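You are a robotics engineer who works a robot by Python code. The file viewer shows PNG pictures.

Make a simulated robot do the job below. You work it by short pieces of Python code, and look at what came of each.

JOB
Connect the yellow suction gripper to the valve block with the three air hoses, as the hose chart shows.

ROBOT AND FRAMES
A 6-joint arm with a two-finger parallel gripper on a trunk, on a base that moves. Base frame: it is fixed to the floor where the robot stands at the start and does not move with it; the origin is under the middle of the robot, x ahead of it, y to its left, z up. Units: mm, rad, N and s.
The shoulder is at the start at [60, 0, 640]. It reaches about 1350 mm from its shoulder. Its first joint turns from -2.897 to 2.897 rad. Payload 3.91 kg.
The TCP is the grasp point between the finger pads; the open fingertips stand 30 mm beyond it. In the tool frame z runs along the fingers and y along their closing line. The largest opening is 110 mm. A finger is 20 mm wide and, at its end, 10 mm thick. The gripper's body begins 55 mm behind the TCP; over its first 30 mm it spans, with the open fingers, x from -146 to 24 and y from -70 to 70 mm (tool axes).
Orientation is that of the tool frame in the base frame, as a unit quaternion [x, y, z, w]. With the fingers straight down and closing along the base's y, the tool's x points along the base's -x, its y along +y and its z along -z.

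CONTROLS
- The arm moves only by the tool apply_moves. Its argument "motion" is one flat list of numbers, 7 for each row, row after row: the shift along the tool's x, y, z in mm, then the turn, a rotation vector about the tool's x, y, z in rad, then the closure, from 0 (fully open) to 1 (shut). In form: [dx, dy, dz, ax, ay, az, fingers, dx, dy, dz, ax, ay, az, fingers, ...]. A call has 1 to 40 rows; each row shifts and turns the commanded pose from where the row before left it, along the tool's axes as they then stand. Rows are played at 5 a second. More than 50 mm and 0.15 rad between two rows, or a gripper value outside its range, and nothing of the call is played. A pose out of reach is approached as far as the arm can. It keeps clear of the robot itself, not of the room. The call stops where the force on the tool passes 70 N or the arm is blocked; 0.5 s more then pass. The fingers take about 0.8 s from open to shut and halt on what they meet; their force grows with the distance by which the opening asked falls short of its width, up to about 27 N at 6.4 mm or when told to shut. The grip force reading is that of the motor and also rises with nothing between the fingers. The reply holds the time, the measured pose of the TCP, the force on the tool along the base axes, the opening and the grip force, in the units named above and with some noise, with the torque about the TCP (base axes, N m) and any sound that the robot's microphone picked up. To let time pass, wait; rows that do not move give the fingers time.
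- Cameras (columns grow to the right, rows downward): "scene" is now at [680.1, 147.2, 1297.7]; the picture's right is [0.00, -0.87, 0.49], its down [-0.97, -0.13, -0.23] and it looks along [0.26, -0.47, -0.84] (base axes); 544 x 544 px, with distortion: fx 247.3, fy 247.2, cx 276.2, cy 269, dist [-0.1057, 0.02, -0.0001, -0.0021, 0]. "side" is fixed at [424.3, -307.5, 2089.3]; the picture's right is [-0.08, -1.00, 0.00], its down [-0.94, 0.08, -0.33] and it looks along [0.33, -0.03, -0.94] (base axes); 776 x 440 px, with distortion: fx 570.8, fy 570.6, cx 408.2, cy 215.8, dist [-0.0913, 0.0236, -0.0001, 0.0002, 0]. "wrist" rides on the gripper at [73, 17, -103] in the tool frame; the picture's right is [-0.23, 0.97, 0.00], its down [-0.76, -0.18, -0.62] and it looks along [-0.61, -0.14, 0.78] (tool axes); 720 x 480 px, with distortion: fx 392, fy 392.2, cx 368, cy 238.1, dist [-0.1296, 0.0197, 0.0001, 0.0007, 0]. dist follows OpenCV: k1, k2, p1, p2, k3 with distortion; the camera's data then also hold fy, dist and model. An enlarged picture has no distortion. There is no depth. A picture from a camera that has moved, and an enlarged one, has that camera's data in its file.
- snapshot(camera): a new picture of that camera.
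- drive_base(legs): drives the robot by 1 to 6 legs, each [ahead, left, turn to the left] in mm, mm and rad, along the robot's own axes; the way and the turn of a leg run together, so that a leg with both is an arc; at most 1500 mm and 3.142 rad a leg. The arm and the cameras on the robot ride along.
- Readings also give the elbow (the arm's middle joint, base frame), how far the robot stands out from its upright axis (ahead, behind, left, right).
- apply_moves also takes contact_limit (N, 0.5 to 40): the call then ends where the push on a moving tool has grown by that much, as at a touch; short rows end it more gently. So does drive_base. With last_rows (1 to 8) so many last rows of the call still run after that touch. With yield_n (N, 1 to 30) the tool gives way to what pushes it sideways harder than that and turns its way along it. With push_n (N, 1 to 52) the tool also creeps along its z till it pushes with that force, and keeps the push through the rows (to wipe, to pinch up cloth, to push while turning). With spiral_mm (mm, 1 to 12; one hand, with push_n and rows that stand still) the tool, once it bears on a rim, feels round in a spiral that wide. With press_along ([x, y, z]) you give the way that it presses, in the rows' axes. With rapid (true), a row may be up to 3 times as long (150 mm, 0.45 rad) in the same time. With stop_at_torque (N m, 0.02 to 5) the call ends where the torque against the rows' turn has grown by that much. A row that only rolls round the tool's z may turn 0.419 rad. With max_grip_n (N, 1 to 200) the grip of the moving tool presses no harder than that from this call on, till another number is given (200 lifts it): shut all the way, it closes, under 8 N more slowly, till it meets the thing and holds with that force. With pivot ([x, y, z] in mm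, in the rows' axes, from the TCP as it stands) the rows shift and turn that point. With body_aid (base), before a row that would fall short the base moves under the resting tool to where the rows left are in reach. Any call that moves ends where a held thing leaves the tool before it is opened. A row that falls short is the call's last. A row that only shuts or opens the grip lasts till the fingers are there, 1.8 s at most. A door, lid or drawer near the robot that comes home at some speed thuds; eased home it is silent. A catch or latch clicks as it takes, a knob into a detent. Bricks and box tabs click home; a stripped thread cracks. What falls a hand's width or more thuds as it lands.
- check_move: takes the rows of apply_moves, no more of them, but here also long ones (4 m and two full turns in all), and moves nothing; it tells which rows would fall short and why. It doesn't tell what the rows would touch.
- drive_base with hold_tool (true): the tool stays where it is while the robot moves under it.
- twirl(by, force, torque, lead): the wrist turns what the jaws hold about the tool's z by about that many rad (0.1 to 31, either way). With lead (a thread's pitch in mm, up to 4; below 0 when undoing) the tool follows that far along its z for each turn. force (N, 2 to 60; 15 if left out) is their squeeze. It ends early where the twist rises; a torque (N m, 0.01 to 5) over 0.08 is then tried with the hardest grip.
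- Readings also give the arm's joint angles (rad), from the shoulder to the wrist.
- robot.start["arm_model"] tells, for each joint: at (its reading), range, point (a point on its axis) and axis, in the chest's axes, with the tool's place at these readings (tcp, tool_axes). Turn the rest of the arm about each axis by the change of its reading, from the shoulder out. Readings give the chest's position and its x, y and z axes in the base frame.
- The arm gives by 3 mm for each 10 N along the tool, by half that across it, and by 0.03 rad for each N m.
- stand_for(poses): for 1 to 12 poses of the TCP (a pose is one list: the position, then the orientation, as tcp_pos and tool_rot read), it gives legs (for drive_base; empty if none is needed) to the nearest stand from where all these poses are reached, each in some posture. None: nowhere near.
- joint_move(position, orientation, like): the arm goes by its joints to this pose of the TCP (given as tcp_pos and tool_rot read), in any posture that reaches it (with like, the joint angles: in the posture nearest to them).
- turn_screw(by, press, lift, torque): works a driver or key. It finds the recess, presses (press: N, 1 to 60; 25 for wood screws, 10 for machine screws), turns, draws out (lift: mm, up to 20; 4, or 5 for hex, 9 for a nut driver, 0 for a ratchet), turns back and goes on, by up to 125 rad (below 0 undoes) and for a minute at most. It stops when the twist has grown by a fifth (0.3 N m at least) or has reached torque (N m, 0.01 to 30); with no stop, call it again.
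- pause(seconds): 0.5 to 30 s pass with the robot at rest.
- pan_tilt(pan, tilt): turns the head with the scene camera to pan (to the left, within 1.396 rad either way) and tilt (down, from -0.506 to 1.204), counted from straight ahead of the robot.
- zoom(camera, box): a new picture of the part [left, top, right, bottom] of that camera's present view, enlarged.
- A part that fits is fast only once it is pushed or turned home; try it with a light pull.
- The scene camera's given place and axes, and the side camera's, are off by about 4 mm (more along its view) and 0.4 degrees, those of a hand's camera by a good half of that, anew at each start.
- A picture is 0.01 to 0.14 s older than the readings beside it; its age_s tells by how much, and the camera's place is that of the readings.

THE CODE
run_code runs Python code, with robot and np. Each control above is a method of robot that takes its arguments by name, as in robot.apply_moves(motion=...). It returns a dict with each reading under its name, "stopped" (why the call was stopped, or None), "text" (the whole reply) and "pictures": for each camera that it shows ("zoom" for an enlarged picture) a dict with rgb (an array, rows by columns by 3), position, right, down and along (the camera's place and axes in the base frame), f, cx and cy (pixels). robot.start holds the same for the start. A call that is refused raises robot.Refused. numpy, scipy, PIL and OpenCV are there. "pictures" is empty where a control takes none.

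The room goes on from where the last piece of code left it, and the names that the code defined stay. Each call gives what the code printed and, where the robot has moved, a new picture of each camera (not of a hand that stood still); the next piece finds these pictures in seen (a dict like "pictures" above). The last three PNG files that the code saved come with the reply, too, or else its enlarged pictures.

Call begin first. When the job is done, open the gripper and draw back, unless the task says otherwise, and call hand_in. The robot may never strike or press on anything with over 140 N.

Request:
begin()

```text
The code runs in /workdir/runs/start0.
time: 0.0
tcp_pos: [547.3, 186.8, 1238.7]
tool_rot: [0.001, 1.0, 0.0, 0.0]
wrist_force: [-0.7, 0.0, -0.2]
wrist_torque: [0.02, 0.01, -0.01]
gripper_width: 110.1
finger_force: 0.0
joint angles: [-0.367, -0.059, 0.0, 1.318, 0.0, 1.88, 0.367]
elbow: [72.3, 2.8, 1234.0]
robot x, y, heading: [-1.0, -1.8, 0.003]
stands out: [695.0, 305.0, 305.0, 305.0]
chest position: [62.0, 0.2, 639.2]
chest axes: [[1.0, 0.0, -0.0025], [0.0, 1.0, -0.0006], [0.0025, 0.0006, 1.0]]
head pan, tilt: [-0.508, -0.265]
at 0 s; pictures: scene, wrist, side
```

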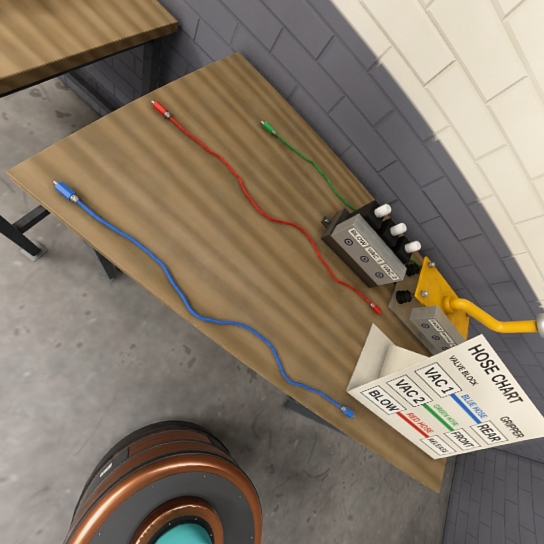

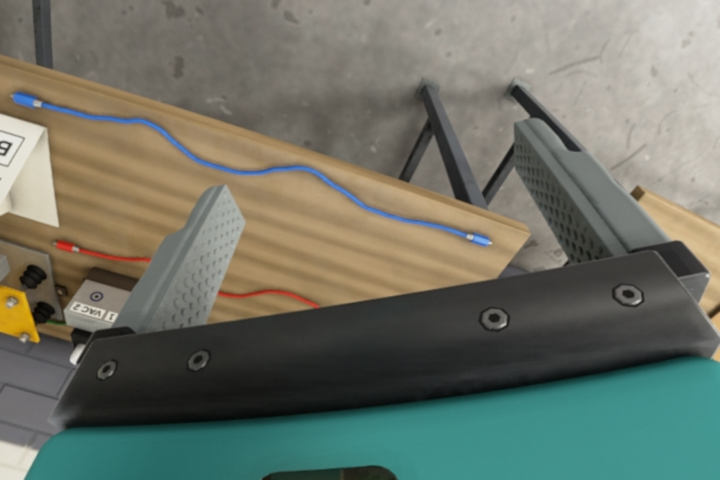

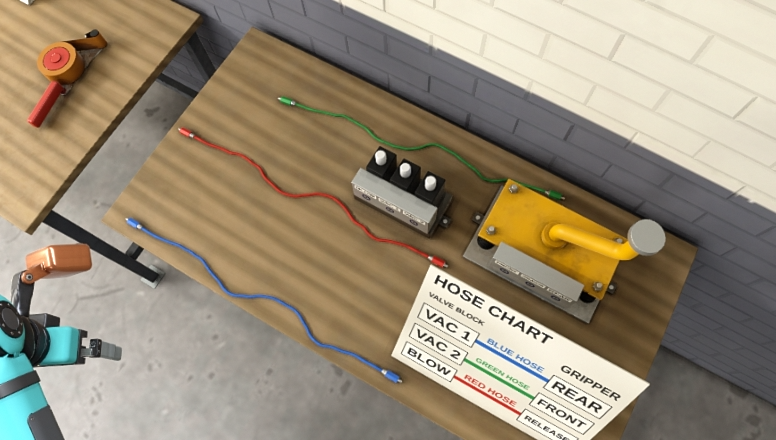

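```python
from PIL import Image
print(robot.start.keys())
for k,v in robot.start.items():
    if k not in('pictures','text'): print(k,v)
for c,p in robot.start['pictures'].items():
    print(c,{k:(v if k!='rgb' else v.shape) for k,v in p.items()})
r=robot.zoom(camera='side',box=[330,120,530,270]); Image.fromarray(r['pictures']['zoom']['rgb']).save('a.png')
print({k:(v if k!='rgb' else v.shape) for k,v in r['pictures']['zoom'].items()})
r=robot.zoom(camera='side',box=[440,160,680,340]); Image.fromarray(r['pictures']['zoom']['rgb']).save('b.png')
r=robot.zoom(camera='scene',box=[300,180,480,380]); Image.fromarray(r['pictures']['zoom']['rgb']).save('c.png')
```

```text
dict_keys(['stopped', 'text', 'time', 'tcp_pos', 'tool_rot', 'wrist_force', 'wrist_torque', 'gripper_width', 'finger_force', 'joint angles', 'elbow', 'robot x, y, heading', 'stands out', 'chest position', 'chest axes', 'head pan, tilt', 'pictures', 'arm_model'])
stopped None
time 0.0
tcp_pos [547.3, 186.8, 1238.7]
tool_rot [0.001, 1.0, 0.0, 0.0]
wrist_force [-0.7, 0.0, -0.2]
wrist_torque [0.02, 0.01, -0.01]
gripper_width 110.1
finger_force 0.0
joint angles [-0.367, -0.059, 0.0, 1.318, 0.0, 1.88, 0.367]
elbow [72.3, 2.8, 1234.0]
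robot x, y, heading [-1.0, -1.8, 0.003]
stands out [695.0, 305.0, 305.0, 305.0]
chest position [62.0, 0.2, 639.2]
chest axes [[1.0, 0.0, -0.0025], [0.0, 1.0, -0.0006], [0.0025, 0.0006, 1.0]]
head pan, tilt [-0.508, -0.265]
arm_model {'at': [-0.36722, -0.05882, 0.0, 1.3186, -0.0007, 1.88042, 0.36704], 'range': [[-2.86234, 2.86234], [-1.46608, 2.05949], [0.0, 0.0], [0.03491, 2.56563], [-2.86234, 2.86234], [-2.00713, 2.00713], [-3.00197, 3.00197]], 'point': [[-1.2, -0.3, -149.3], [-1.6, -0.4, 0.7], [-11.8, -4.2, 178.2], [7.5, 3.3, 595.2], [149.6, 58.0, 693.2], [480.0, 185.1, 808.0], [480.3, 185.2, 738.0]], 'axis': [[0.0025, 0.0006, -1.0], [-0.359, 0.9334, -0.0003], [0.0, 0.0, 0.0], [-0.359, 0.9334, -0.0003], [0.8878, 0.3415, 0.3085], [-0.3588, 0.9334, -0.001], [0.0041, 0.0006, -1.0]], 'slides': [False, False, False, False, False, False, False], 'tcp': [480.8, 185.2, 603.0], 'tool_axes': [[-1.0, 0.0, -0.0041], [0.0, 1.0, 0.0006], [0.0041, 0.0006, -1.0]]}
scene {'position': array([ 680.1,  147.2, 1297.7]), 'right': array([ 4.000e-04, -8.738e-01,  4.864e-01]), 'down': array([-0.9653, -0.1274, -0.2281]), 'along': array([ 0.2613, -0.4694, -0.8434]), 'f': 247.3, 'cx': 276.2, 'cy': 269.0, 'fy': 247.2, 'dist': array([-1.057e-01,  2.000e-02, -1.000e-04, -2.100e-03,  0.000e+00]), 'model': 'radial', 'age_s': 0.051, 'rgb': (544, 544, 3)}
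wrist {'position': array([ 472.5,  203.1, 1342.1]), 'right': array([ 0.2267,  0.9739, -0.0011]), 'down': array([ 0.7622, -0.1767,  0.6227]), 'along': array([ 0.6062, -0.142 , -0.7825]), 'f': 392.0, 'cx': 368.0, 'cy': 238.1, 'fy': 392.2, 'dist': array([-1.296e-01,  1.970e-02,  1.000e-04,  7.000e-04,  0.000e+00]), 'model': 'radial', 'age_s': 0.034, 'rgb': (480, 720, 3)}
side {'position': array([ 424.3, -307.5, 2089.3]), 'right': array([-0.0845, -0.9964,  0.    ]), 'down': array([-0.9397,  0.0797, -0.3324]), 'along': array([ 0.3312, -0.0281, -0.9431]), 'f': 570.8, 'cx': 408.2, 'cy': 215.8, 'fy': 570.6, 'dist': array([-0.0913,  0.0236, -0.0001,  0.0002,  0.    ]), 'model': 'radial', 'age_s': 0.034, 'rgb': (440, 776, 3)}
{'position': array([ 424.3, -307.5, 2089.3]), 'right': array([-0.0845, -0.9964,  0.    ]), 'down': array([-0.9397,  0.0797, -0.3324]), 'along': array([ 0.3312, -0.0281, -0.9431]), 'f': 1673.5, 'cx': 323.3, 'cy': 282.7, 'age_s': 0.034, 'rgb': (443, 776, 3)}
at 0 s; pictures: a.png, b.png, c.png
```

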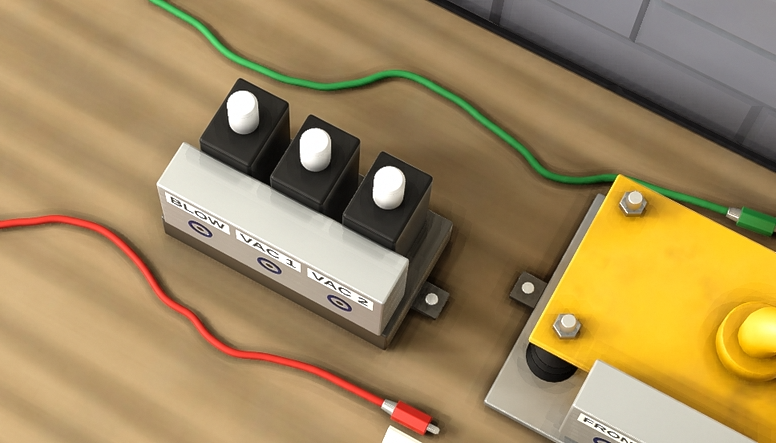

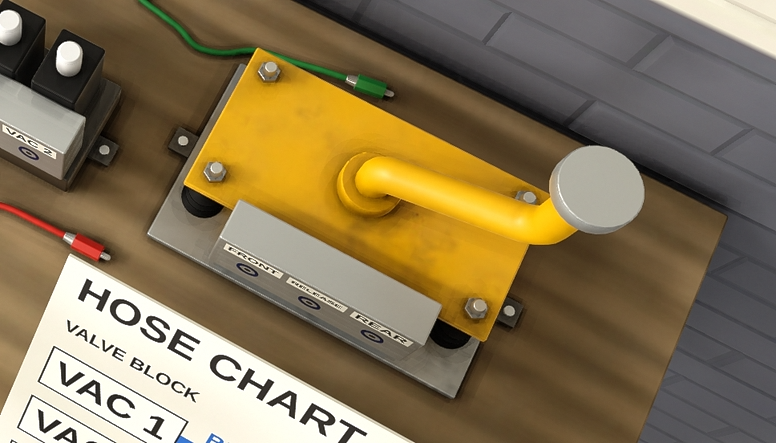

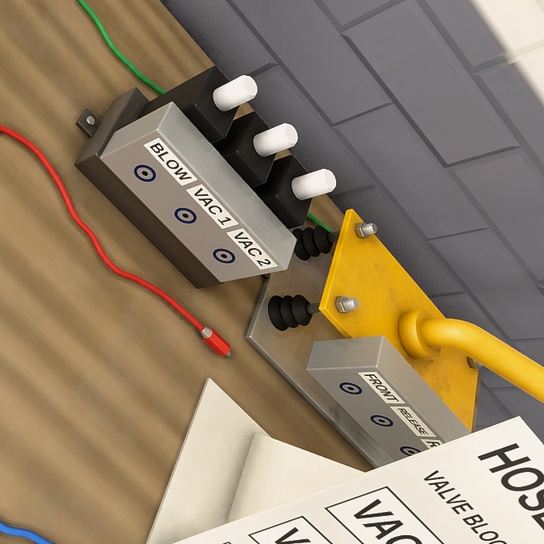

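```python
import cv2
from scipy.spatial.transform import Rotation as Rot
def zs(cam,box,name):
    r=robot.zoom(camera=cam,box=box); p=r['pictures']['zoom']; Image.fromarray(p['rgb']).save(name); return p
za=zs('side',[380,250,680,440],'a.png')
zb=zs('side',[100,190,180,250],'b.png')
zc=zs('scene',[30,160,110,240],'c.png')
```

```text
at 0 s; pictures: a.png, b.png, c.png
```

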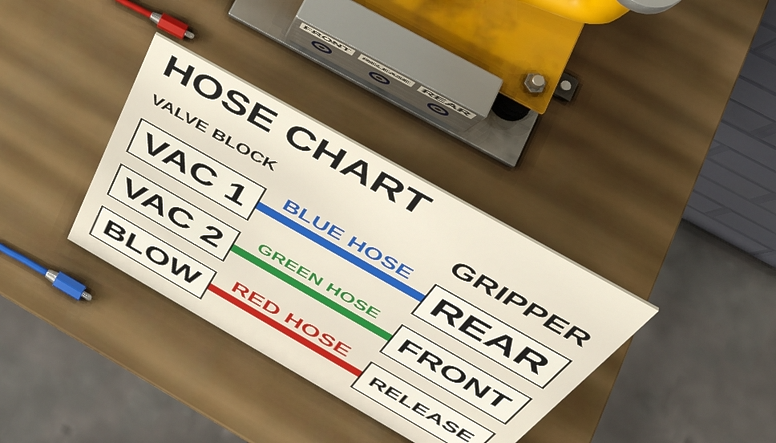

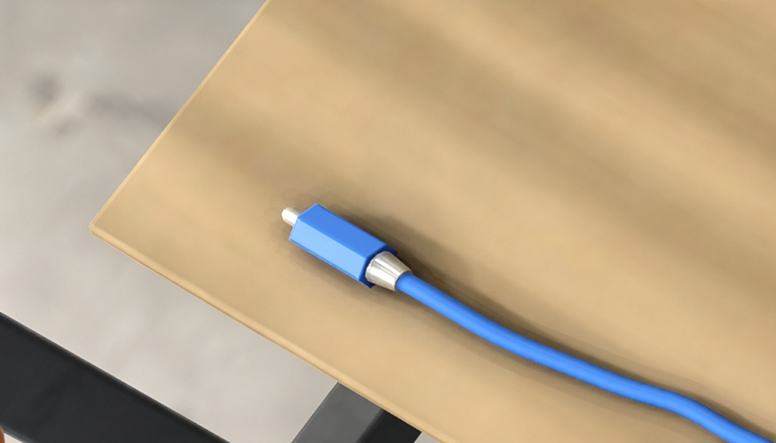

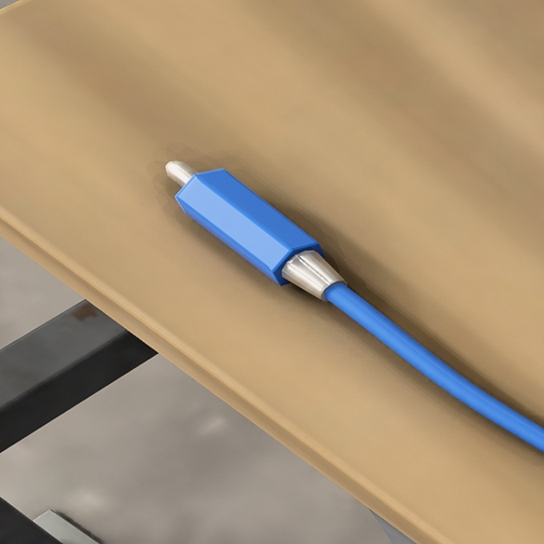

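```python
np.set_printoptions(precision=3,suppress=True,linewidth=150)
def K_(p):
    return np.array([[p['f'],0,p['cx']],[0,p.get('fy',p['f']),p['cy']],[0,0,1.]]), np.array(p.get('dist',np.zeros(5)),float)
def Rc(p):
    M=np.array([p['right'],p['down'],p['along']],float).T
    U,S,Vt=np.linalg.svd(M); return U@Vt
def ray(p,uv):
    K,d=K_(p)
    n=cv2.undistortPointsIter(np.array([[uv]],float),K,d,None,None,(cv2.TERM_CRITERIA_COUNT|cv2.TERM_CRITERIA_EPS,100,1e-9))[0,0]
    v=Rc(p)@np.array([n[0],n[1],1.]); return np.array(p['position'],float),v/np.linalg.norm(v)
def proj(p,X):
    K,d=K_(p); X=np.atleast_2d(np.array(X,float))
    Y=(X-p['position'])@Rc(p)
    return cv2.projectPoints(Y,np.zeros(3),np.zeros(3),K,d)[0][:,0].squeeze()
def tri(*obs):
    A=np.zeros((3,3));b=np.zeros(3);rs=[]
    for p,uv in obs:
        o,v=ray(p,uv);M=np.eye(3)-np.outer(v,v);A+=M;b+=M@o;rs.append((o,M))
    X=np.linalg.solve(A,b)
    return X,np.array([np.linalg.norm(M@(X-o)) for o,M in rs])
def onz(p,uv,z):
    o,v=ray(p,uv);return o+v*(z-o[2])/v[2]
S=robot.start['pictures']
sc,sd,wr=S['scene'],S['side'],S['wrist']
print('blue tip L',tri((zb,(283,213)),(zc,(168,164))))
print('blue ferr',tri((zb,(405,281)),(zc,(333,291))))
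for n,a,b in [('table corner near L',(106,217),(7,172)),('table corner far L',(250,28),(238,53)),('red L',(179,130),(153,101)),('green L',(278,99),(262,122)),('red R',(448,265),(381,313)),('blue R',(404,381),(356,415)),('chart TL',(431,264),(471,333)),('chart BL',(391,355),(349,392))]:
    print(n,tri((sd,a),(sc,b)))
z1=zs('side',[330,120,530,270],'a.png');z2=zs('side',[440,160,680,340],'b.png');z3=zs('scene',[300,180,480,380],'c.png')
for n,a,b in [('BLOW',(200,229),(145,173)),('VAC1',(269,266),(185,215)),('VAC2',(339,303),(225,255))]:
    print(n,tri((z1,a),(z3,b)))
for n,a,b in [('FRONT',(247,270),(350,388)),('REL',(309,303),(381,421)),('bolt',(215,171),(344,303))]:
    print(n,tri((z2,a),(z3,b)))
import os
for f in 'abc': os.remove(f+'.png')
```

```text
blue tip L (array([887.413, 291.06 , 898.981]), array([1.624, 1.624]))
blue ferr (array([865.321, 256.207, 892.454]), array([0.515, 0.515]))
table corner near L (array([935.957, 392.542, 801.099]), array([0.432, 0.432]))
table corner far L (array([1409.269,   23.511,  862.248]), array([2.959, 2.959]))
red L (array([1114.562,  188.808,  878.331]), array([1.369, 1.369]))
green L (array([1182.385,  -50.736,  870.547]), array([1.025, 1.025]))
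red R (array([ 734.865, -422.675,  857.479]), array([1.007, 1.007]))
blue R (array([ 495.488, -305.775,  857.583]), array([3.184, 3.184]))
chart TL (array([ 677.492, -370.018, 1094.787]), array([1.128, 1.128]))
chart BL (array([ 550.405, -282.488,  861.888]), array([2.602, 2.602]))
BLOW (array([ 886.258, -253.748,  919.467]), array([0.73, 0.73]))
VAC1 (array([ 853.434, -303.126,  917.984]), array([1.148, 1.148]))
VAC2 (array([ 820.025, -352.555,  918.853]), array([1.411, 1.411]))
FRONT (array([ 697.499, -535.025,  914.311]), array([1.523, 1.523]))
REL (array([ 663.574, -584.916,  913.648]), array([1.301, 1.301]))
bolt (array([ 784.484, -515.575,  933.203]), array([1.2, 1.2]))
at 0 s; pictures: 008_zoom.png, 009_zoom.png, 010_zoom.png
```

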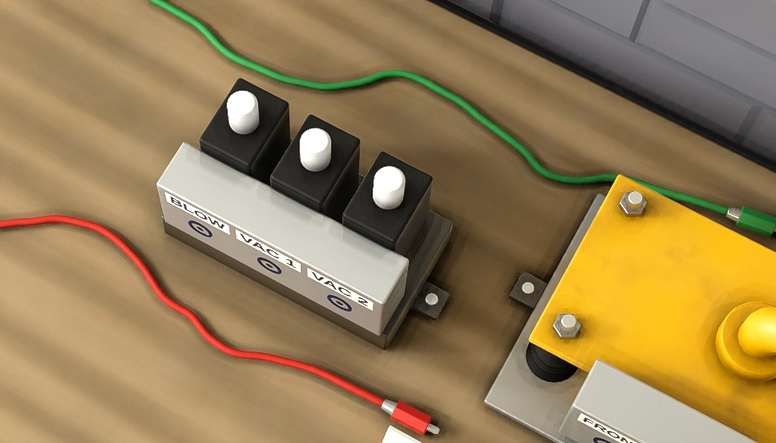

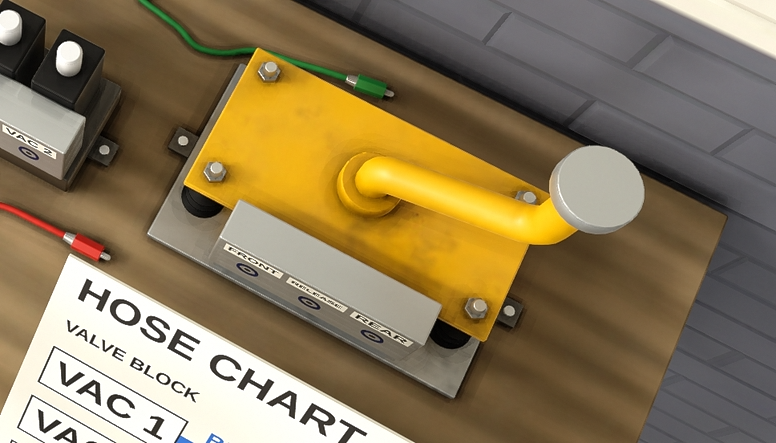

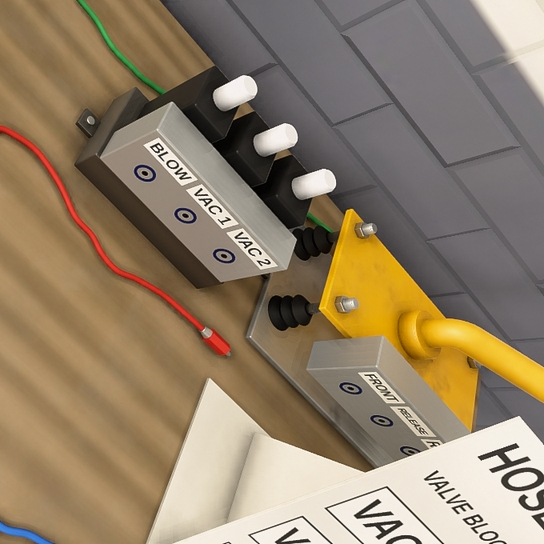

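```python
TH=-0.591
def setT(th):
    global TH,RT
    TH=th; RT=Rot.from_euler('z',th).as_matrix()
setT(TH)
def T(X): return np.array(X,float)@RT      # base->table
def Bs(X): return np.array(X,float)@RT.T   # table->base
za=zs('side',[0,220,200,440],'a.png')
zb=zs('scene',[330,300,544,514],'b.png')
zc=zs('wrist',[0,80,180,280],'c.png')
for n,uv in [('cornerL',(106,217)),('farL',(250,28)),('farR',(696,245)),('right edge',(628,425)),('front edge',(455,438)),('blueL',(126,220)),('blueR',(404,381)),('redL',(179,130)),('redR',(448,265)),('greenL',(278,99)),('greenR',(565,198))]:
    print(n,T(onz(sd,uv,855)))
print('chart TR',T(onz(sd,(649,383),1095)))
print('stand corner',T(onz(sc,(374,323),852)),T(onz(wr,(59,227),852)))
```

```text
cornerL [556.969 811.709 855.   ]
farL [1161.694  813.211  855.   ]
farR [1163.185 -422.203  855.   ]
right edge [ 722.498 -430.446  855.   ]
front edge [ 529.611 -124.86   855.   ]
blueL [574.904 764.075 855.   ]
blueR [578.792  21.726 855.   ]
redL [826.223 794.829 855.   ]
redR [845.451  58.161 855.   ]
greenL [1016.784  625.923  855.   ]
greenR [1120.163 -106.631  855.   ]
chart TR [ 764.595 -356.169 1095.   ]
stand corner [810.377  65.062 852.   ] [809.18  66.77 852.  ]
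at 0 s; pictures: a.png, b.png, c.png
```

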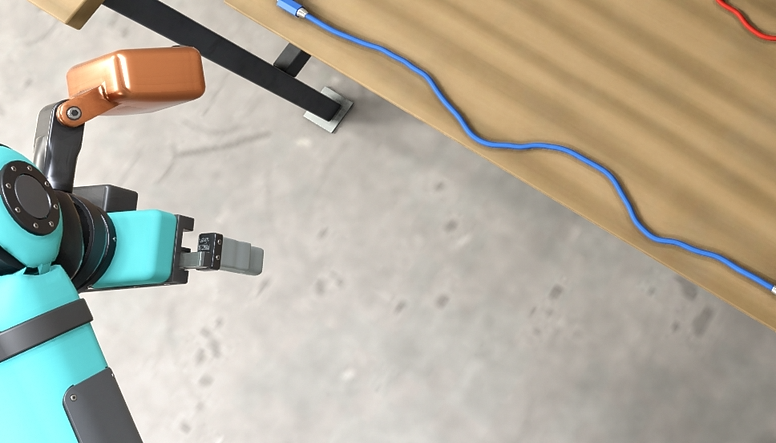

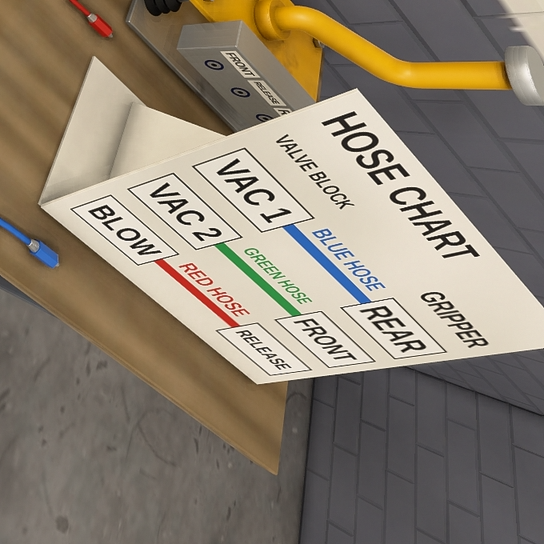

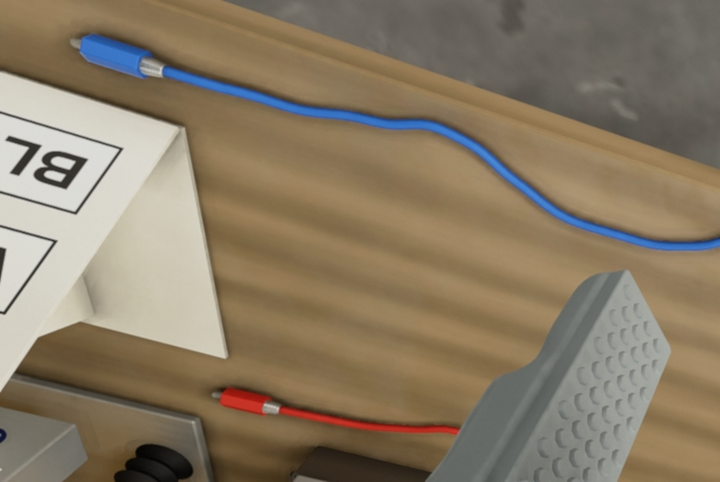

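```python
from PIL import ImageDraw
last={'r':robot.start}
def upd(r):
    if 'tcp_pos' in r: last['r']=r
    return r
def pose():
    r=last['r']; return np.array(r['tcp_pos'],float),Rot.from_quat(r['tool_rot']).as_matrix()
def tool(X):
    p,R=pose(); return (np.array(X)-p)@R
ims=[]
for pan,tilt in [(0,0),(0,1.2),(1.39,0),(1.39,1.2),(-1.39,1.2),(-1.39,0)]:
    r=upd(robot.pan_tilt(pan=pan,tilt=tilt))
    s=r['pictures'].get('scene') or robot.snapshot(camera='scene')['pictures']['scene']
    p,R=pose()
    print(pan,tilt,r['stopped'],r['head pan, tilt'],tool(s['position']),s['along']@R,r['wrist_force'],r['time'])
    z=robot.zoom(camera='side',box=[0,230,150,400])['pictures']['zoom']
    im=Image.fromarray(z['rgb']);d=ImageDraw.Draw(im)
    for X,c in [(p,'red'),(s['position'],'blue'),(p+R@[73,17,-103],'green'),(p+R@[0,0,-205],'yellow'),(p+R@[0,0,-55],'white')]:
        u,v=proj(z,X);d.ellipse([u-3,v-3,u+3,v+3],fill=c)
    ims.append(im)
def mont(ims,n,name):
    w=max(i.width for i in ims);h=max(i.height for i in ims)
    M=Image.new('RGB',(w*n,h*((len(ims)+n-1)//n)))
    for k,i in enumerate(ims): M.paste(i,((k%n)*w,(k//n)*h))
    M.save(name)
mont(ims,2,'a.png')
```

```text
0 0 None [-0.002, -0.002] [-109.822    0.042  -39.12 ] [-0.002 -0.     1.   ] [0.0, 0.0, -0.8] 1.3
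0 1.2 None [-0.002, 0.525] [-60.422  -0.057 -38.921] [ 0.502 -0.001  0.865] [-0.8, 0.0, 0.3] 2.7
1.39 0 None [1.389, 0.0] [-109.493   89.792 -113.999] [0.002 0.984 0.179] [0.7, 0.3, 0.2] 4.6
1.39 1.2 None [1.389, 0.848] [ -32.513   77.633 -116.121] [0.752 0.649 0.119] [-0.2, 0.6, -0.4] 6.2
-1.39 1.2 None [1.182, 0.874] [ -30.555   71.86  -100.905] [0.768 0.593 0.243] [0.8, 0.6, 0.9] 7.3
-1.39 0 None [-1.388, 0.0] [-109.852  -89.607 -113.541] [-0.002 -0.983  0.183] [0.0, -1.0, -0.7] 10.6
at 11 s; pictures: scene, wrist, side, a.png
```

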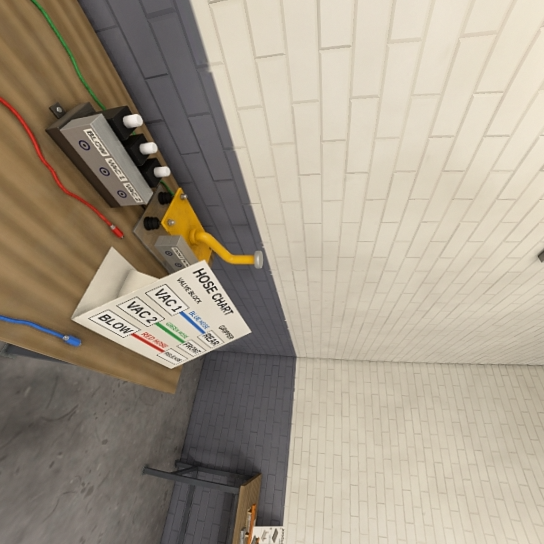

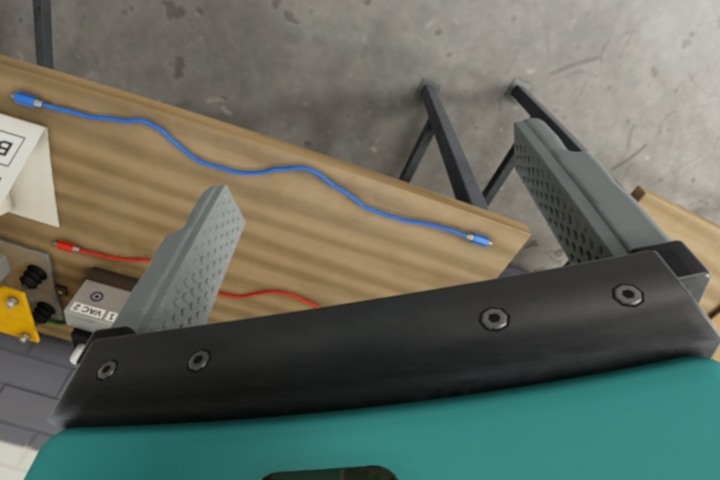

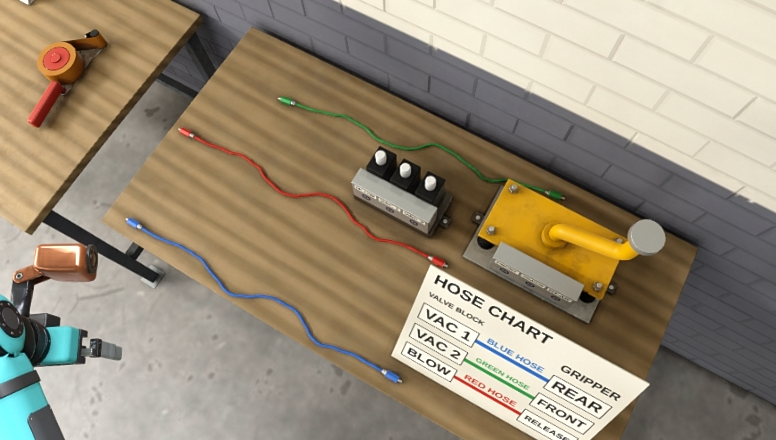

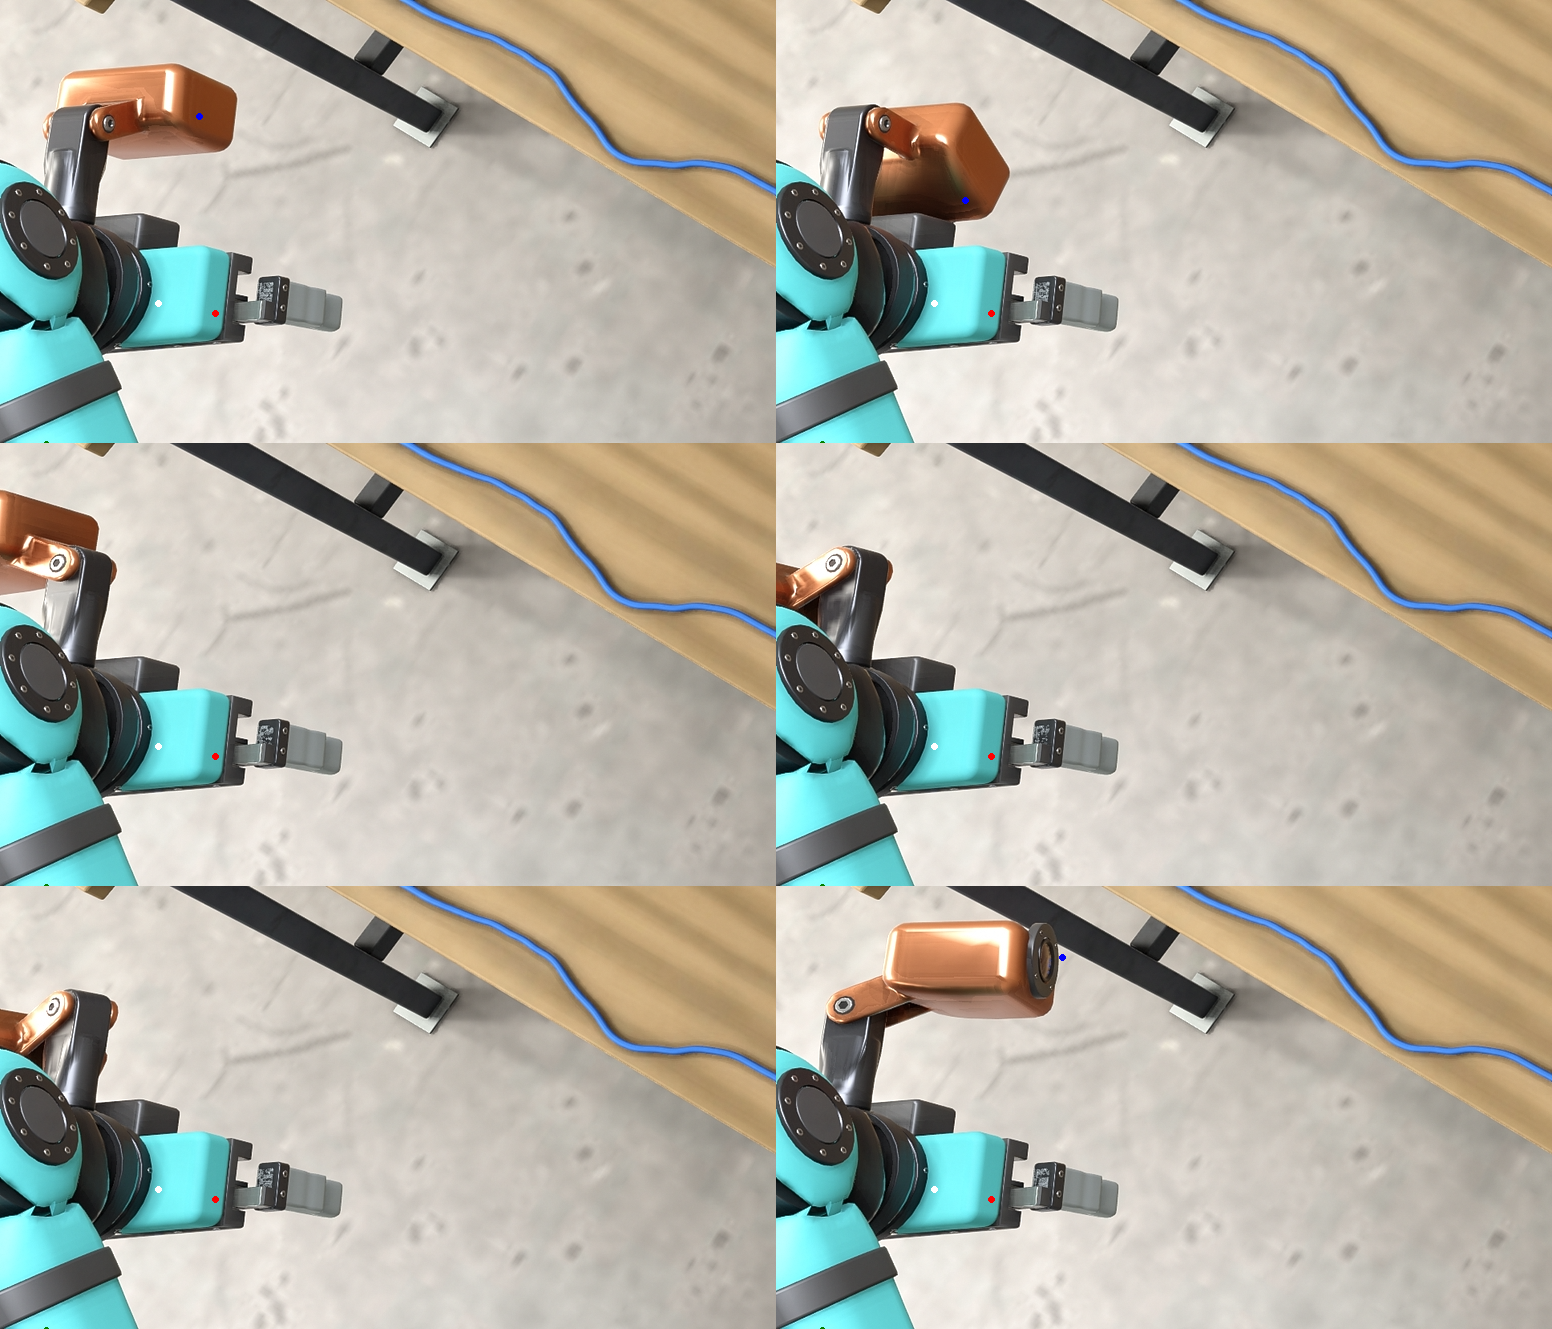

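```python
upd(robot.pan_tilt(pan=0,tilt=0))
def base():
    x,y,h=last['r']['robot x, y, heading']; return np.array([*T([x,y,0])[:2],h-TH])
def drive_to(a,b,h,**kw):
    x,y,hh=last['r']['robot x, y, heading']
    d=Bs([a,b,0])-[x,y,0]; d=Rot.from_euler('z',-hh).apply(d)
    legs=[]
    dh=h+TH-hh
    if abs(dh)>0.01:
        legs.append([0,0,float(dh)]); d=Rot.from_euler('z',-dh).apply(d)
    legs.append([float(d[0]),float(d[1]),0])
    r=upd(robot.drive_base(legs=legs,**kw)); print('drive',r['stopped'],base()); return r
def tpose():
    p,R=pose(); return T(p),RT.T@R
def ori(yaw=0,pitch=0,roll=0):
    # table frame. yaw: direction in which the head side (-x tool) points; pitch>0: fingers point forward (to head side); roll>0: hand's body leans to the left
    R0=np.diag([-1.,1,-1])
    return Rot.from_euler('z',yaw).as_matrix()@Rot.from_euler('x',-roll).as_matrix()@Rot.from_euler('y',-pitch).as_matrix()@R0
def rows_to(wps,grip,step=40,astep=0.12,start=None):
    p,R=start if start is not None else tpose(); rows=[]
    for q,Q in wps:
        q=np.array(q,float); Q=R if Q is None else Q
        rv=Rot.from_matrix(R.T@Q).as_rotvec()
        n=int(max(1,np.ceil(np.linalg.norm(q-p)/step),np.ceil(np.linalg.norm(rv)/astep)))
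        dp=(q-p)/n; dR=Rot.from_rotvec(rv/n).as_matrix()
        for i in range(n):
            rows.append([*(R.T@dp),*(rv/n),grip]); R=R@dR
        p=q;R=Q
    return rows
G={'g':0.0}
def flat(rows): return [float(x) for r in rows for x in r]
def status(r=None):
    r=r or last['r']; p,R=tpose()
    print('t',r['time'],'stop',r['stopped'],'p',p.round(1),'z',R[:,2].round(3),'x',R[:,0].round(3),'F',T(r['wrist_force']).round(1),'w',r['gripper_width'],r['finger_force'],'J',r['joint angles'], r.get('sound',''))
def go(wps,step=40,astep=0.12,check=True,quiet=False,**kw):
    rows=rows_to(wps,G['g'],step,astep)
    for i in range(0,len(rows),40):
        ch=rows[i:i+40]
        r=upd(robot.apply_moves(motion=flat(ch),**kw))
        if r['stopped']: break
    if not quiet: status(r)
    return r
def chk(wps):
    rows=rows_to(wps,G['g'],200,0.5); r=robot.check_move(motion=flat(rows)); print(r['text']); return r
r=drive_to(170,250,0)
print(r['text']); status()
```

```text
drive None [171.558 253.847   0.003]
time: 16.3
tcp_pos: [838.6, -32.5, 1239.9]
tool_rot: [0.29, 0.957, -0.001, -0.001]
wrist_force: [0.7, 0.3, -0.1]
wrist_torque: [0.01, 0.0, -0.01]
gripper_width: 110.1
finger_force: 0.0
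joint angles: [-0.367, -0.059, 0.0, 1.319, -0.002, 1.881, 0.367]
elbow: [343.1, 82.8, 1234.4]
robot x, y, heading: [283.9, 115.2, -0.588]
stands out: [673.0, 305.0, 305.0, 305.0]
chest position: [331.0, 82.2, 639.1]
chest axes: [[0.8322, -0.5544, -0.0023], [0.5544, 0.8322, -0.0005], [0.0022, -0.0009, 1.0]]
head pan, tilt: [-0.002, 0.0]
t 16.3 stop None p [ 714.5  440.3 1239.9] z [-0.001 -0.002 -1.   ] x [-1.    -0.003  0.001] F [ 0.4  0.6 -0.1] w 110.1 0.0 J [-0.367, -0.059, 0.0, 1.319, -0.002, 1.881, 0.367]
at 16 s; pictures: scene, wrist, side
```

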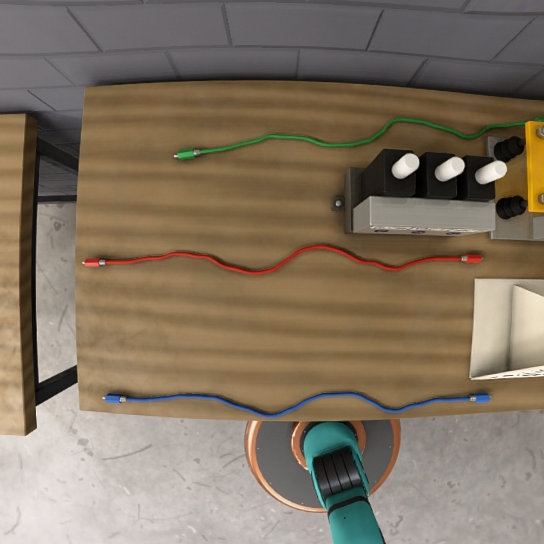

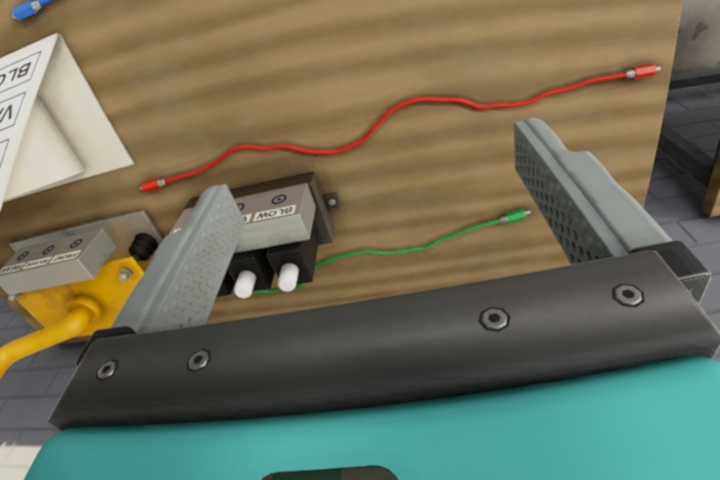

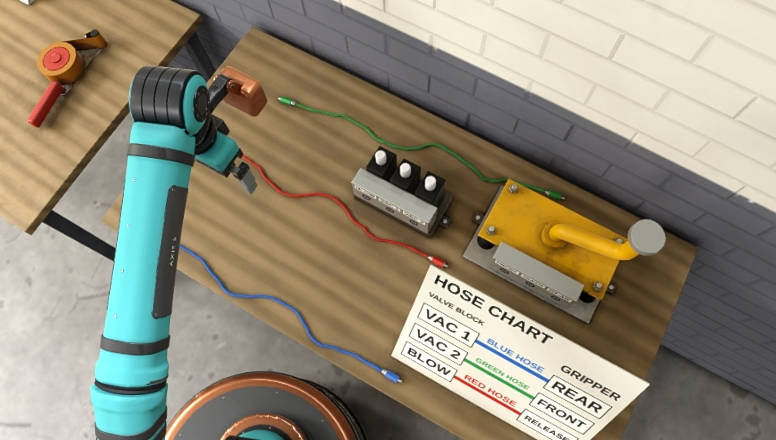

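```python
def snap(cam='scene'): return robot.snapshot(camera=cam)['pictures'][cam]
v0=seen['scene']
go([([720,170,1240],ori())])
v1=zs('scene',[250,130,520,400],'a.png')
go([([720,170,1290],ori()),([720,-110,1290],ori())])
v2=zs('scene',[140,130,430,420],'b.png')
```

```text
t 19.0 stop None p [ 719.1  169.4 1240.1] z [-0.002 -0.001 -1.   ] x [-1.    -0.003  0.002] F [ 0.7  0.1 -0.6] w 110.1 0.0 J [0.173, -0.098, 0.0, 1.354, 0.0, 1.885, -0.173] 
t 21.4 stop None p [ 719.4 -110.9 1289.8] z [-0.002  0.001 -1.   ] x [-1.    -0.003  0.002] F [-0.7 -0.1  0.2] w 110.1 0.0 J [0.642, 0.148, 0.0, 0.977, 0.002, 2.016, -0.641]
at 21 s; pictures: scene, wrist, side, a.png, b.png
```

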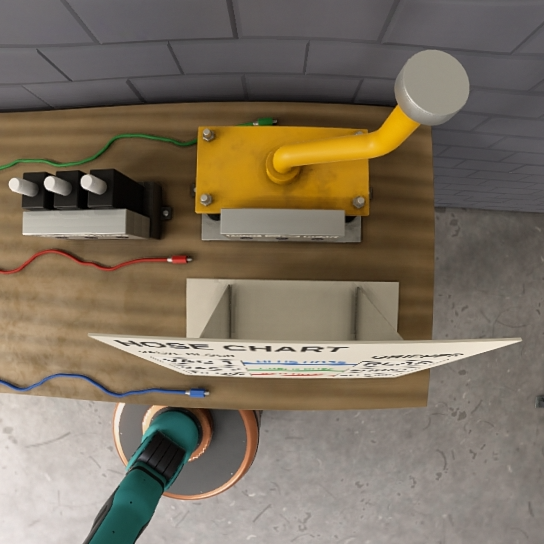

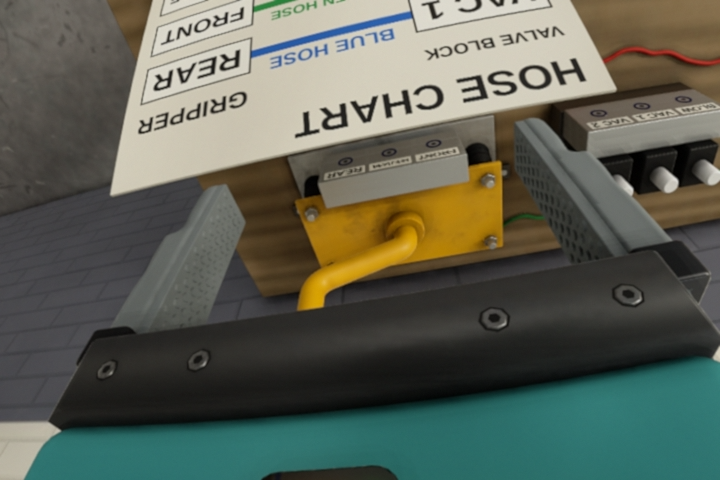

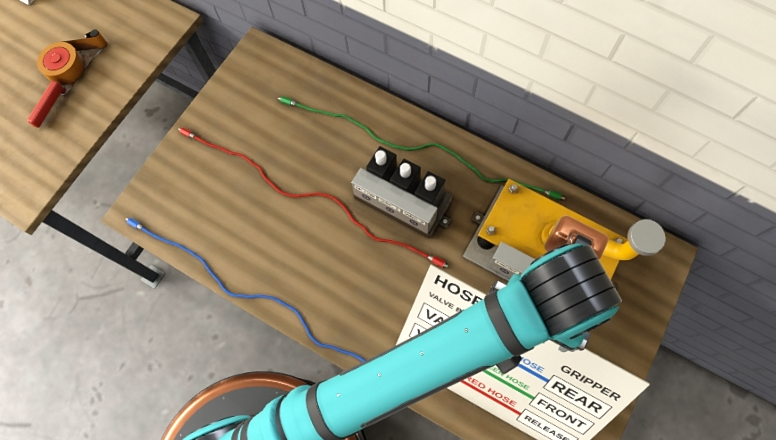

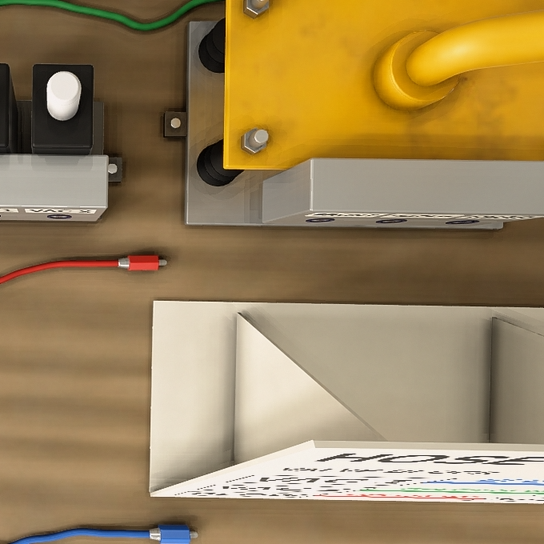

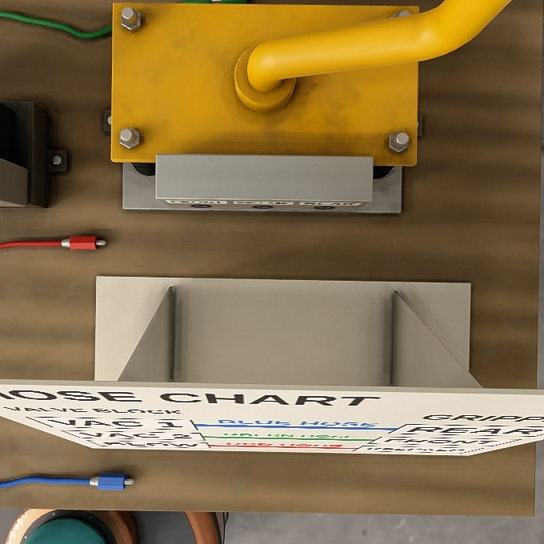

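```python
v2f=seen['scene']
def tt(n,*o):
    X,e=tri(*o); print(n,T(X).round(1),e.round(1)); return T(X)
tt('foot back L',(v1,(153,301)),(v2,(96,277)))
tt('rib L end',(v1,(240,312)),(v2,(173,287)))
tt('rib R end',(v1,(494,317)),(v2,(395,290)))
tt('manif TL front',(v1,(310,211)),(v2,(155,198)))
tt('manif TL back',(v1,(310,159)),(v2,(156,155)))
tt('plate FL',(v1,(223,167)),(v2,(111,161)))
tt('baseplate FL',(v1,(186,224)),(v2,(123,209)))
tt('bolt FL',(v1,(259,137)),(v2,(127,134)))
tt('FRONT',(v1,(320,220)),(v2,(201,205)),(z2,(247,270)))
tt('RELEASE',(v1,(392,221)),(v2,(263,206)),(z2,(309,303)))
tt('REAR',(v1,(462,222)),(v2,(323,207)),(z2,(372,337)))
tt('red tip R',(v1,(166,263)),(v2,(106,243)))
tt('blue tip R',(v1,(197,536)),(v2,(134,483)))
tt('flange',(v2f,(436,85)),(z2,(598,186)))
tt('bend2',(v2f,(380,143)),(z2,(545,226)))
tt('bend1',(v2f,(285,158)),(z2,(377,175)))
tt('collar',(v2,(265,76)),(v1,(418,66)),(z2,(368,183)))
tt('chart TL',(v2f,(89,334)),(v1,(314,441)),(sd,(431,264)))
tt('chart TR',(v2f,(523,338)),(sd,(649,383)))
tt('chart BL',(v1,(150,496)),(sd,(391,355)))
tt('silencer',(v1,(64,92)),(z1,(389,178)))
tt('solenoid FR',(v1,(93,152)),(z1,(397,243)))
tt('vb top FR',(v1,(108,206)),(z1,(381,305)))
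print(T(onz(v2,(471,283),853)),T(onz(v2,(96,277),853)))
```

```text
foot back L [808.3  65.9 848.7] [0.6 0.6]
rib L end [797.4 -20.6 848. ] [0.5 0.5]
rib R end [ 794.4 -269.2  851.6] [1.3 1.3]
manif TL front [881.4 -24.8 956. ] [1.2 1.2]
manif TL back [919.7 -25.3 954.8] [0.6 0.6]
plate FL [922.4  25.7 920. ] [0.5 0.5]
baseplate FL [884.2  34.6 852.3] [0.8 0.8]
bolt FL [942.1   4.9 938.5] [1.3 1.3]
FRONT [879.6 -58.5 911.5] [1.2 2.8 3.4]
RELEASE [ 878.8 -118.7  912.8] [0.9 2.9 3.4]
REAR [ 878.  -177.9  912.8] [0.8 2.5 2.9]
red tip R [846.1  53.8 851.2] [0.9 0.9]
blue tip R [577.2  22.1 850.5] [1. 1.]
flange [ 987.3 -245.3 1139.4] [1.2 1.2]
bend2 [ 998.4 -249.4 1011.7] [0.7 0.7]
bend1 [1009.7 -121.7  927.3] [3.8 3.8]
collar [ 994.2 -117.6  939.8] [3.6 1.6 4.7]
chart TL [ 766.5   67.5 1109.9] [1.2 1.4 2. ]
chart TR [ 761.5 -351.  1113.5] [1.6 1.6]
chart BL [613.9  70.4 849.6] [2.3 2.3]
silencer [ 940.8  160.8 1021.5] [1.1 1.1]
solenoid FR [916.  139.3 981.9] [0.3 0.3]
vb top FR [879.  128.1 963.4] [3.4 3.4]
[ 803.904 -353.258  853.   ] [809.072  64.276 853.   ]
at 21 s; pictures: none, as the robot has not moved
```

```python
go([([720,250,1290],ori()),([800,330,1200],ori(yaw=np.pi/2,pitch=-0.0))])
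def handpic(name,half=90):
    p,R=pose(); c=proj(sd,p+R@[0,0,-100]); 
    z=robot.zoom(camera='side',box=[int(max(0,c[0]-half*1.5)),int(max(0,c[1]-half)),int(min(776,c[0]+half*1.5)),int(min(440,c[1]+half))])['pictures']['zoom']
    im=Image.fromarray(z['rgb']);d=ImageDraw.Draw(im)
    for X,c in [(p,'red'),(p+R@[73,17,-103],'green'),(p+R@[0,0,-205],'yellow'),(p+R@[0,0,-55],'white')]:
        u,v=proj(z,X);d.ellipse([u-2,v-2,u+2,v+2],fill=c)
    im.save(name);return z
h1=handpic('a.png')
go([([800,330,1250],ori(yaw=np.pi/2,roll=-1.0))])
h2=handpic('b.png')
```

```text
t 26.7 stop None p [ 801.6  330.7 1200.4] z [ 0.001  0.002 -1.   ] x [-0.005 -1.    -0.002] F [0.2 0.4 0.6] w 110.1 0.1 J [-0.134, 0.012, 0.0, 1.316, 0.0, 1.808, -1.429] 
t 27.6 stop None p [ 799.8  331.4 1209.2] z [-0.176  0.004 -0.984] x [-0.002 -1.    -0.004] F [0.5 0.3 0. ] w 110.1 0.0 J [-0.124, 0.077, 0.0, 1.232, 0.028, 2.004, -1.431]
at 28 s; pictures: scene, wrist, side, a.png, b.png
```

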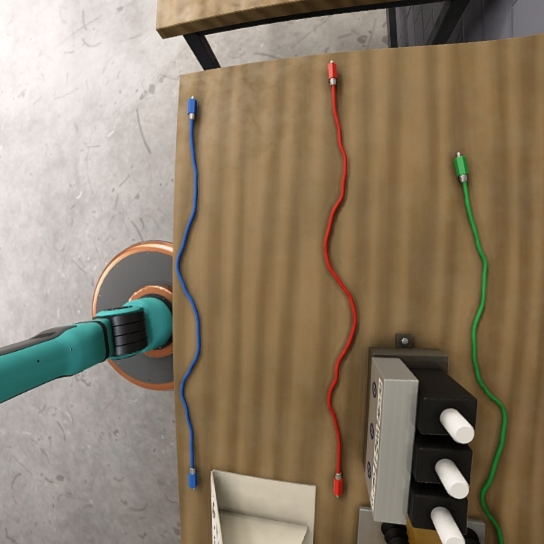

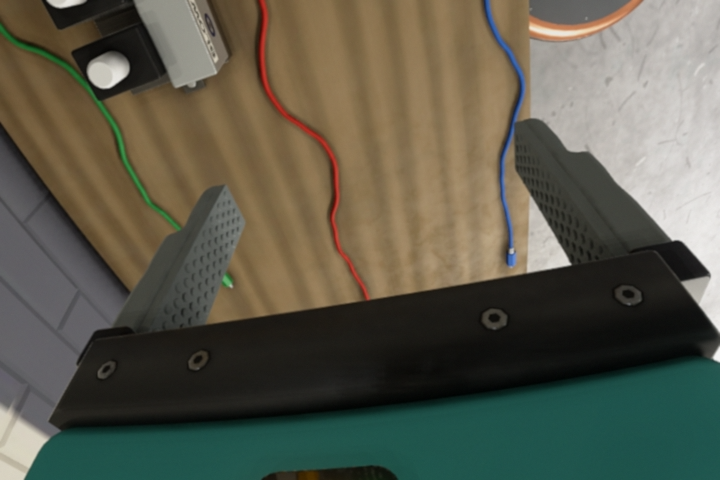

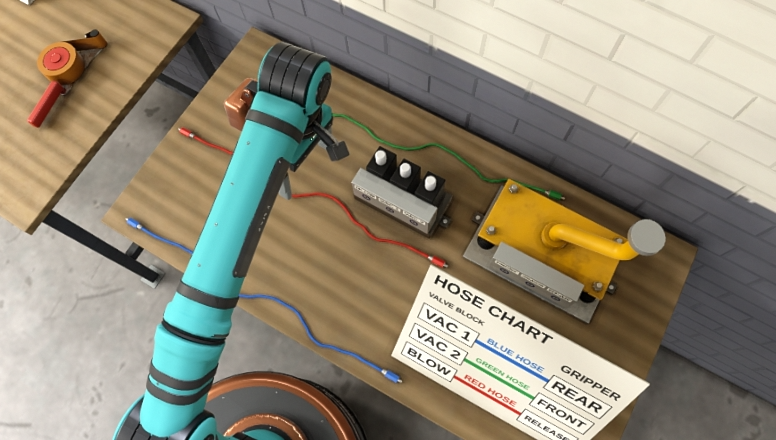

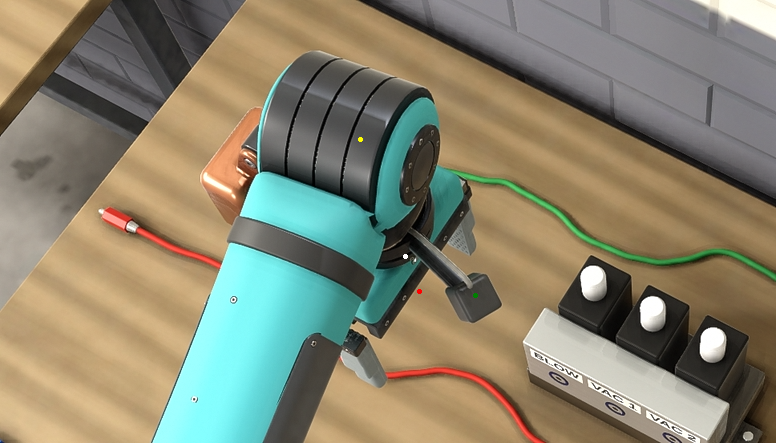

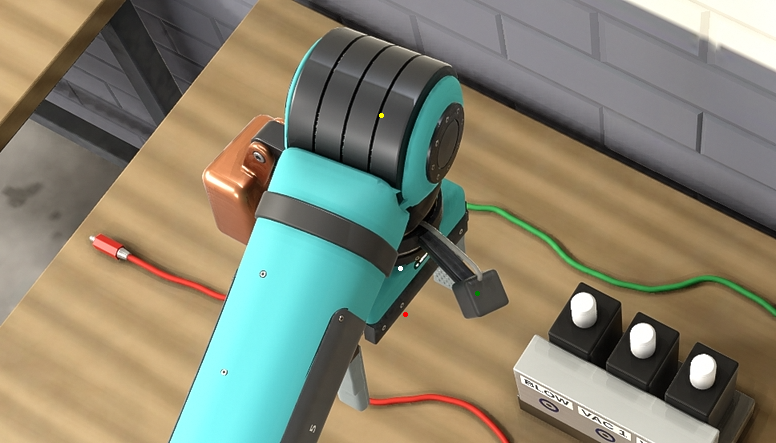

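```python
print(last['r']['text'])
Rh=ori(pitch=np.pi/2)@Rot.from_euler('z',-np.pi/2).as_matrix(); print(Rh)
wp=[([800,300,1250],ori(yaw=0.5,pitch=0.3)),([850,100,1480],ori(pitch=1.2)),([850,20,1550],Rh)]
chk(wp)
```

```text
time: 27.6
tcp_pos: [848.8, -170.4, 1209.2]
tool_rot: [-0.468, 0.879, 0.079, -0.04]
wrist_force: [0.6, 0.0, 0.0]
wrist_torque: [-0.01, 0.0, 0.01]
gripper_width: 110.1
finger_force: 0.0
joint angles: [-0.124, 0.077, 0.0, 1.232, 0.028, 2.004, -1.431]
elbow: [413.3, 40.6, 1227.3]
out of reach, approached as far as the arm can: row 3 (row 3: joint 5 at its end (1 is at the shoulder); short by 6.0 mm and 0.105 rad)
joints allow a turn about the tool's z of: [3.665, -0.873]
robot x, y, heading: [283.7, 115.1, -0.588]
stands out: [721.0, 305.0, 305.0, 305.0]
chest position: [331.1, 81.8, 638.9]
chest axes: [[0.8322, -0.5545, -0.0032], [0.5545, 0.8322, -0.0003], [0.0028, -0.0015, 1.0]]
head pan, tilt: [-0.002, 0.0]
[[-0. -0.  1.]
 [-1.  0.  0.]
 [-0. -1. -0.]]
every row is in reach
at 28 s; pictures: scene, wrist, side
```

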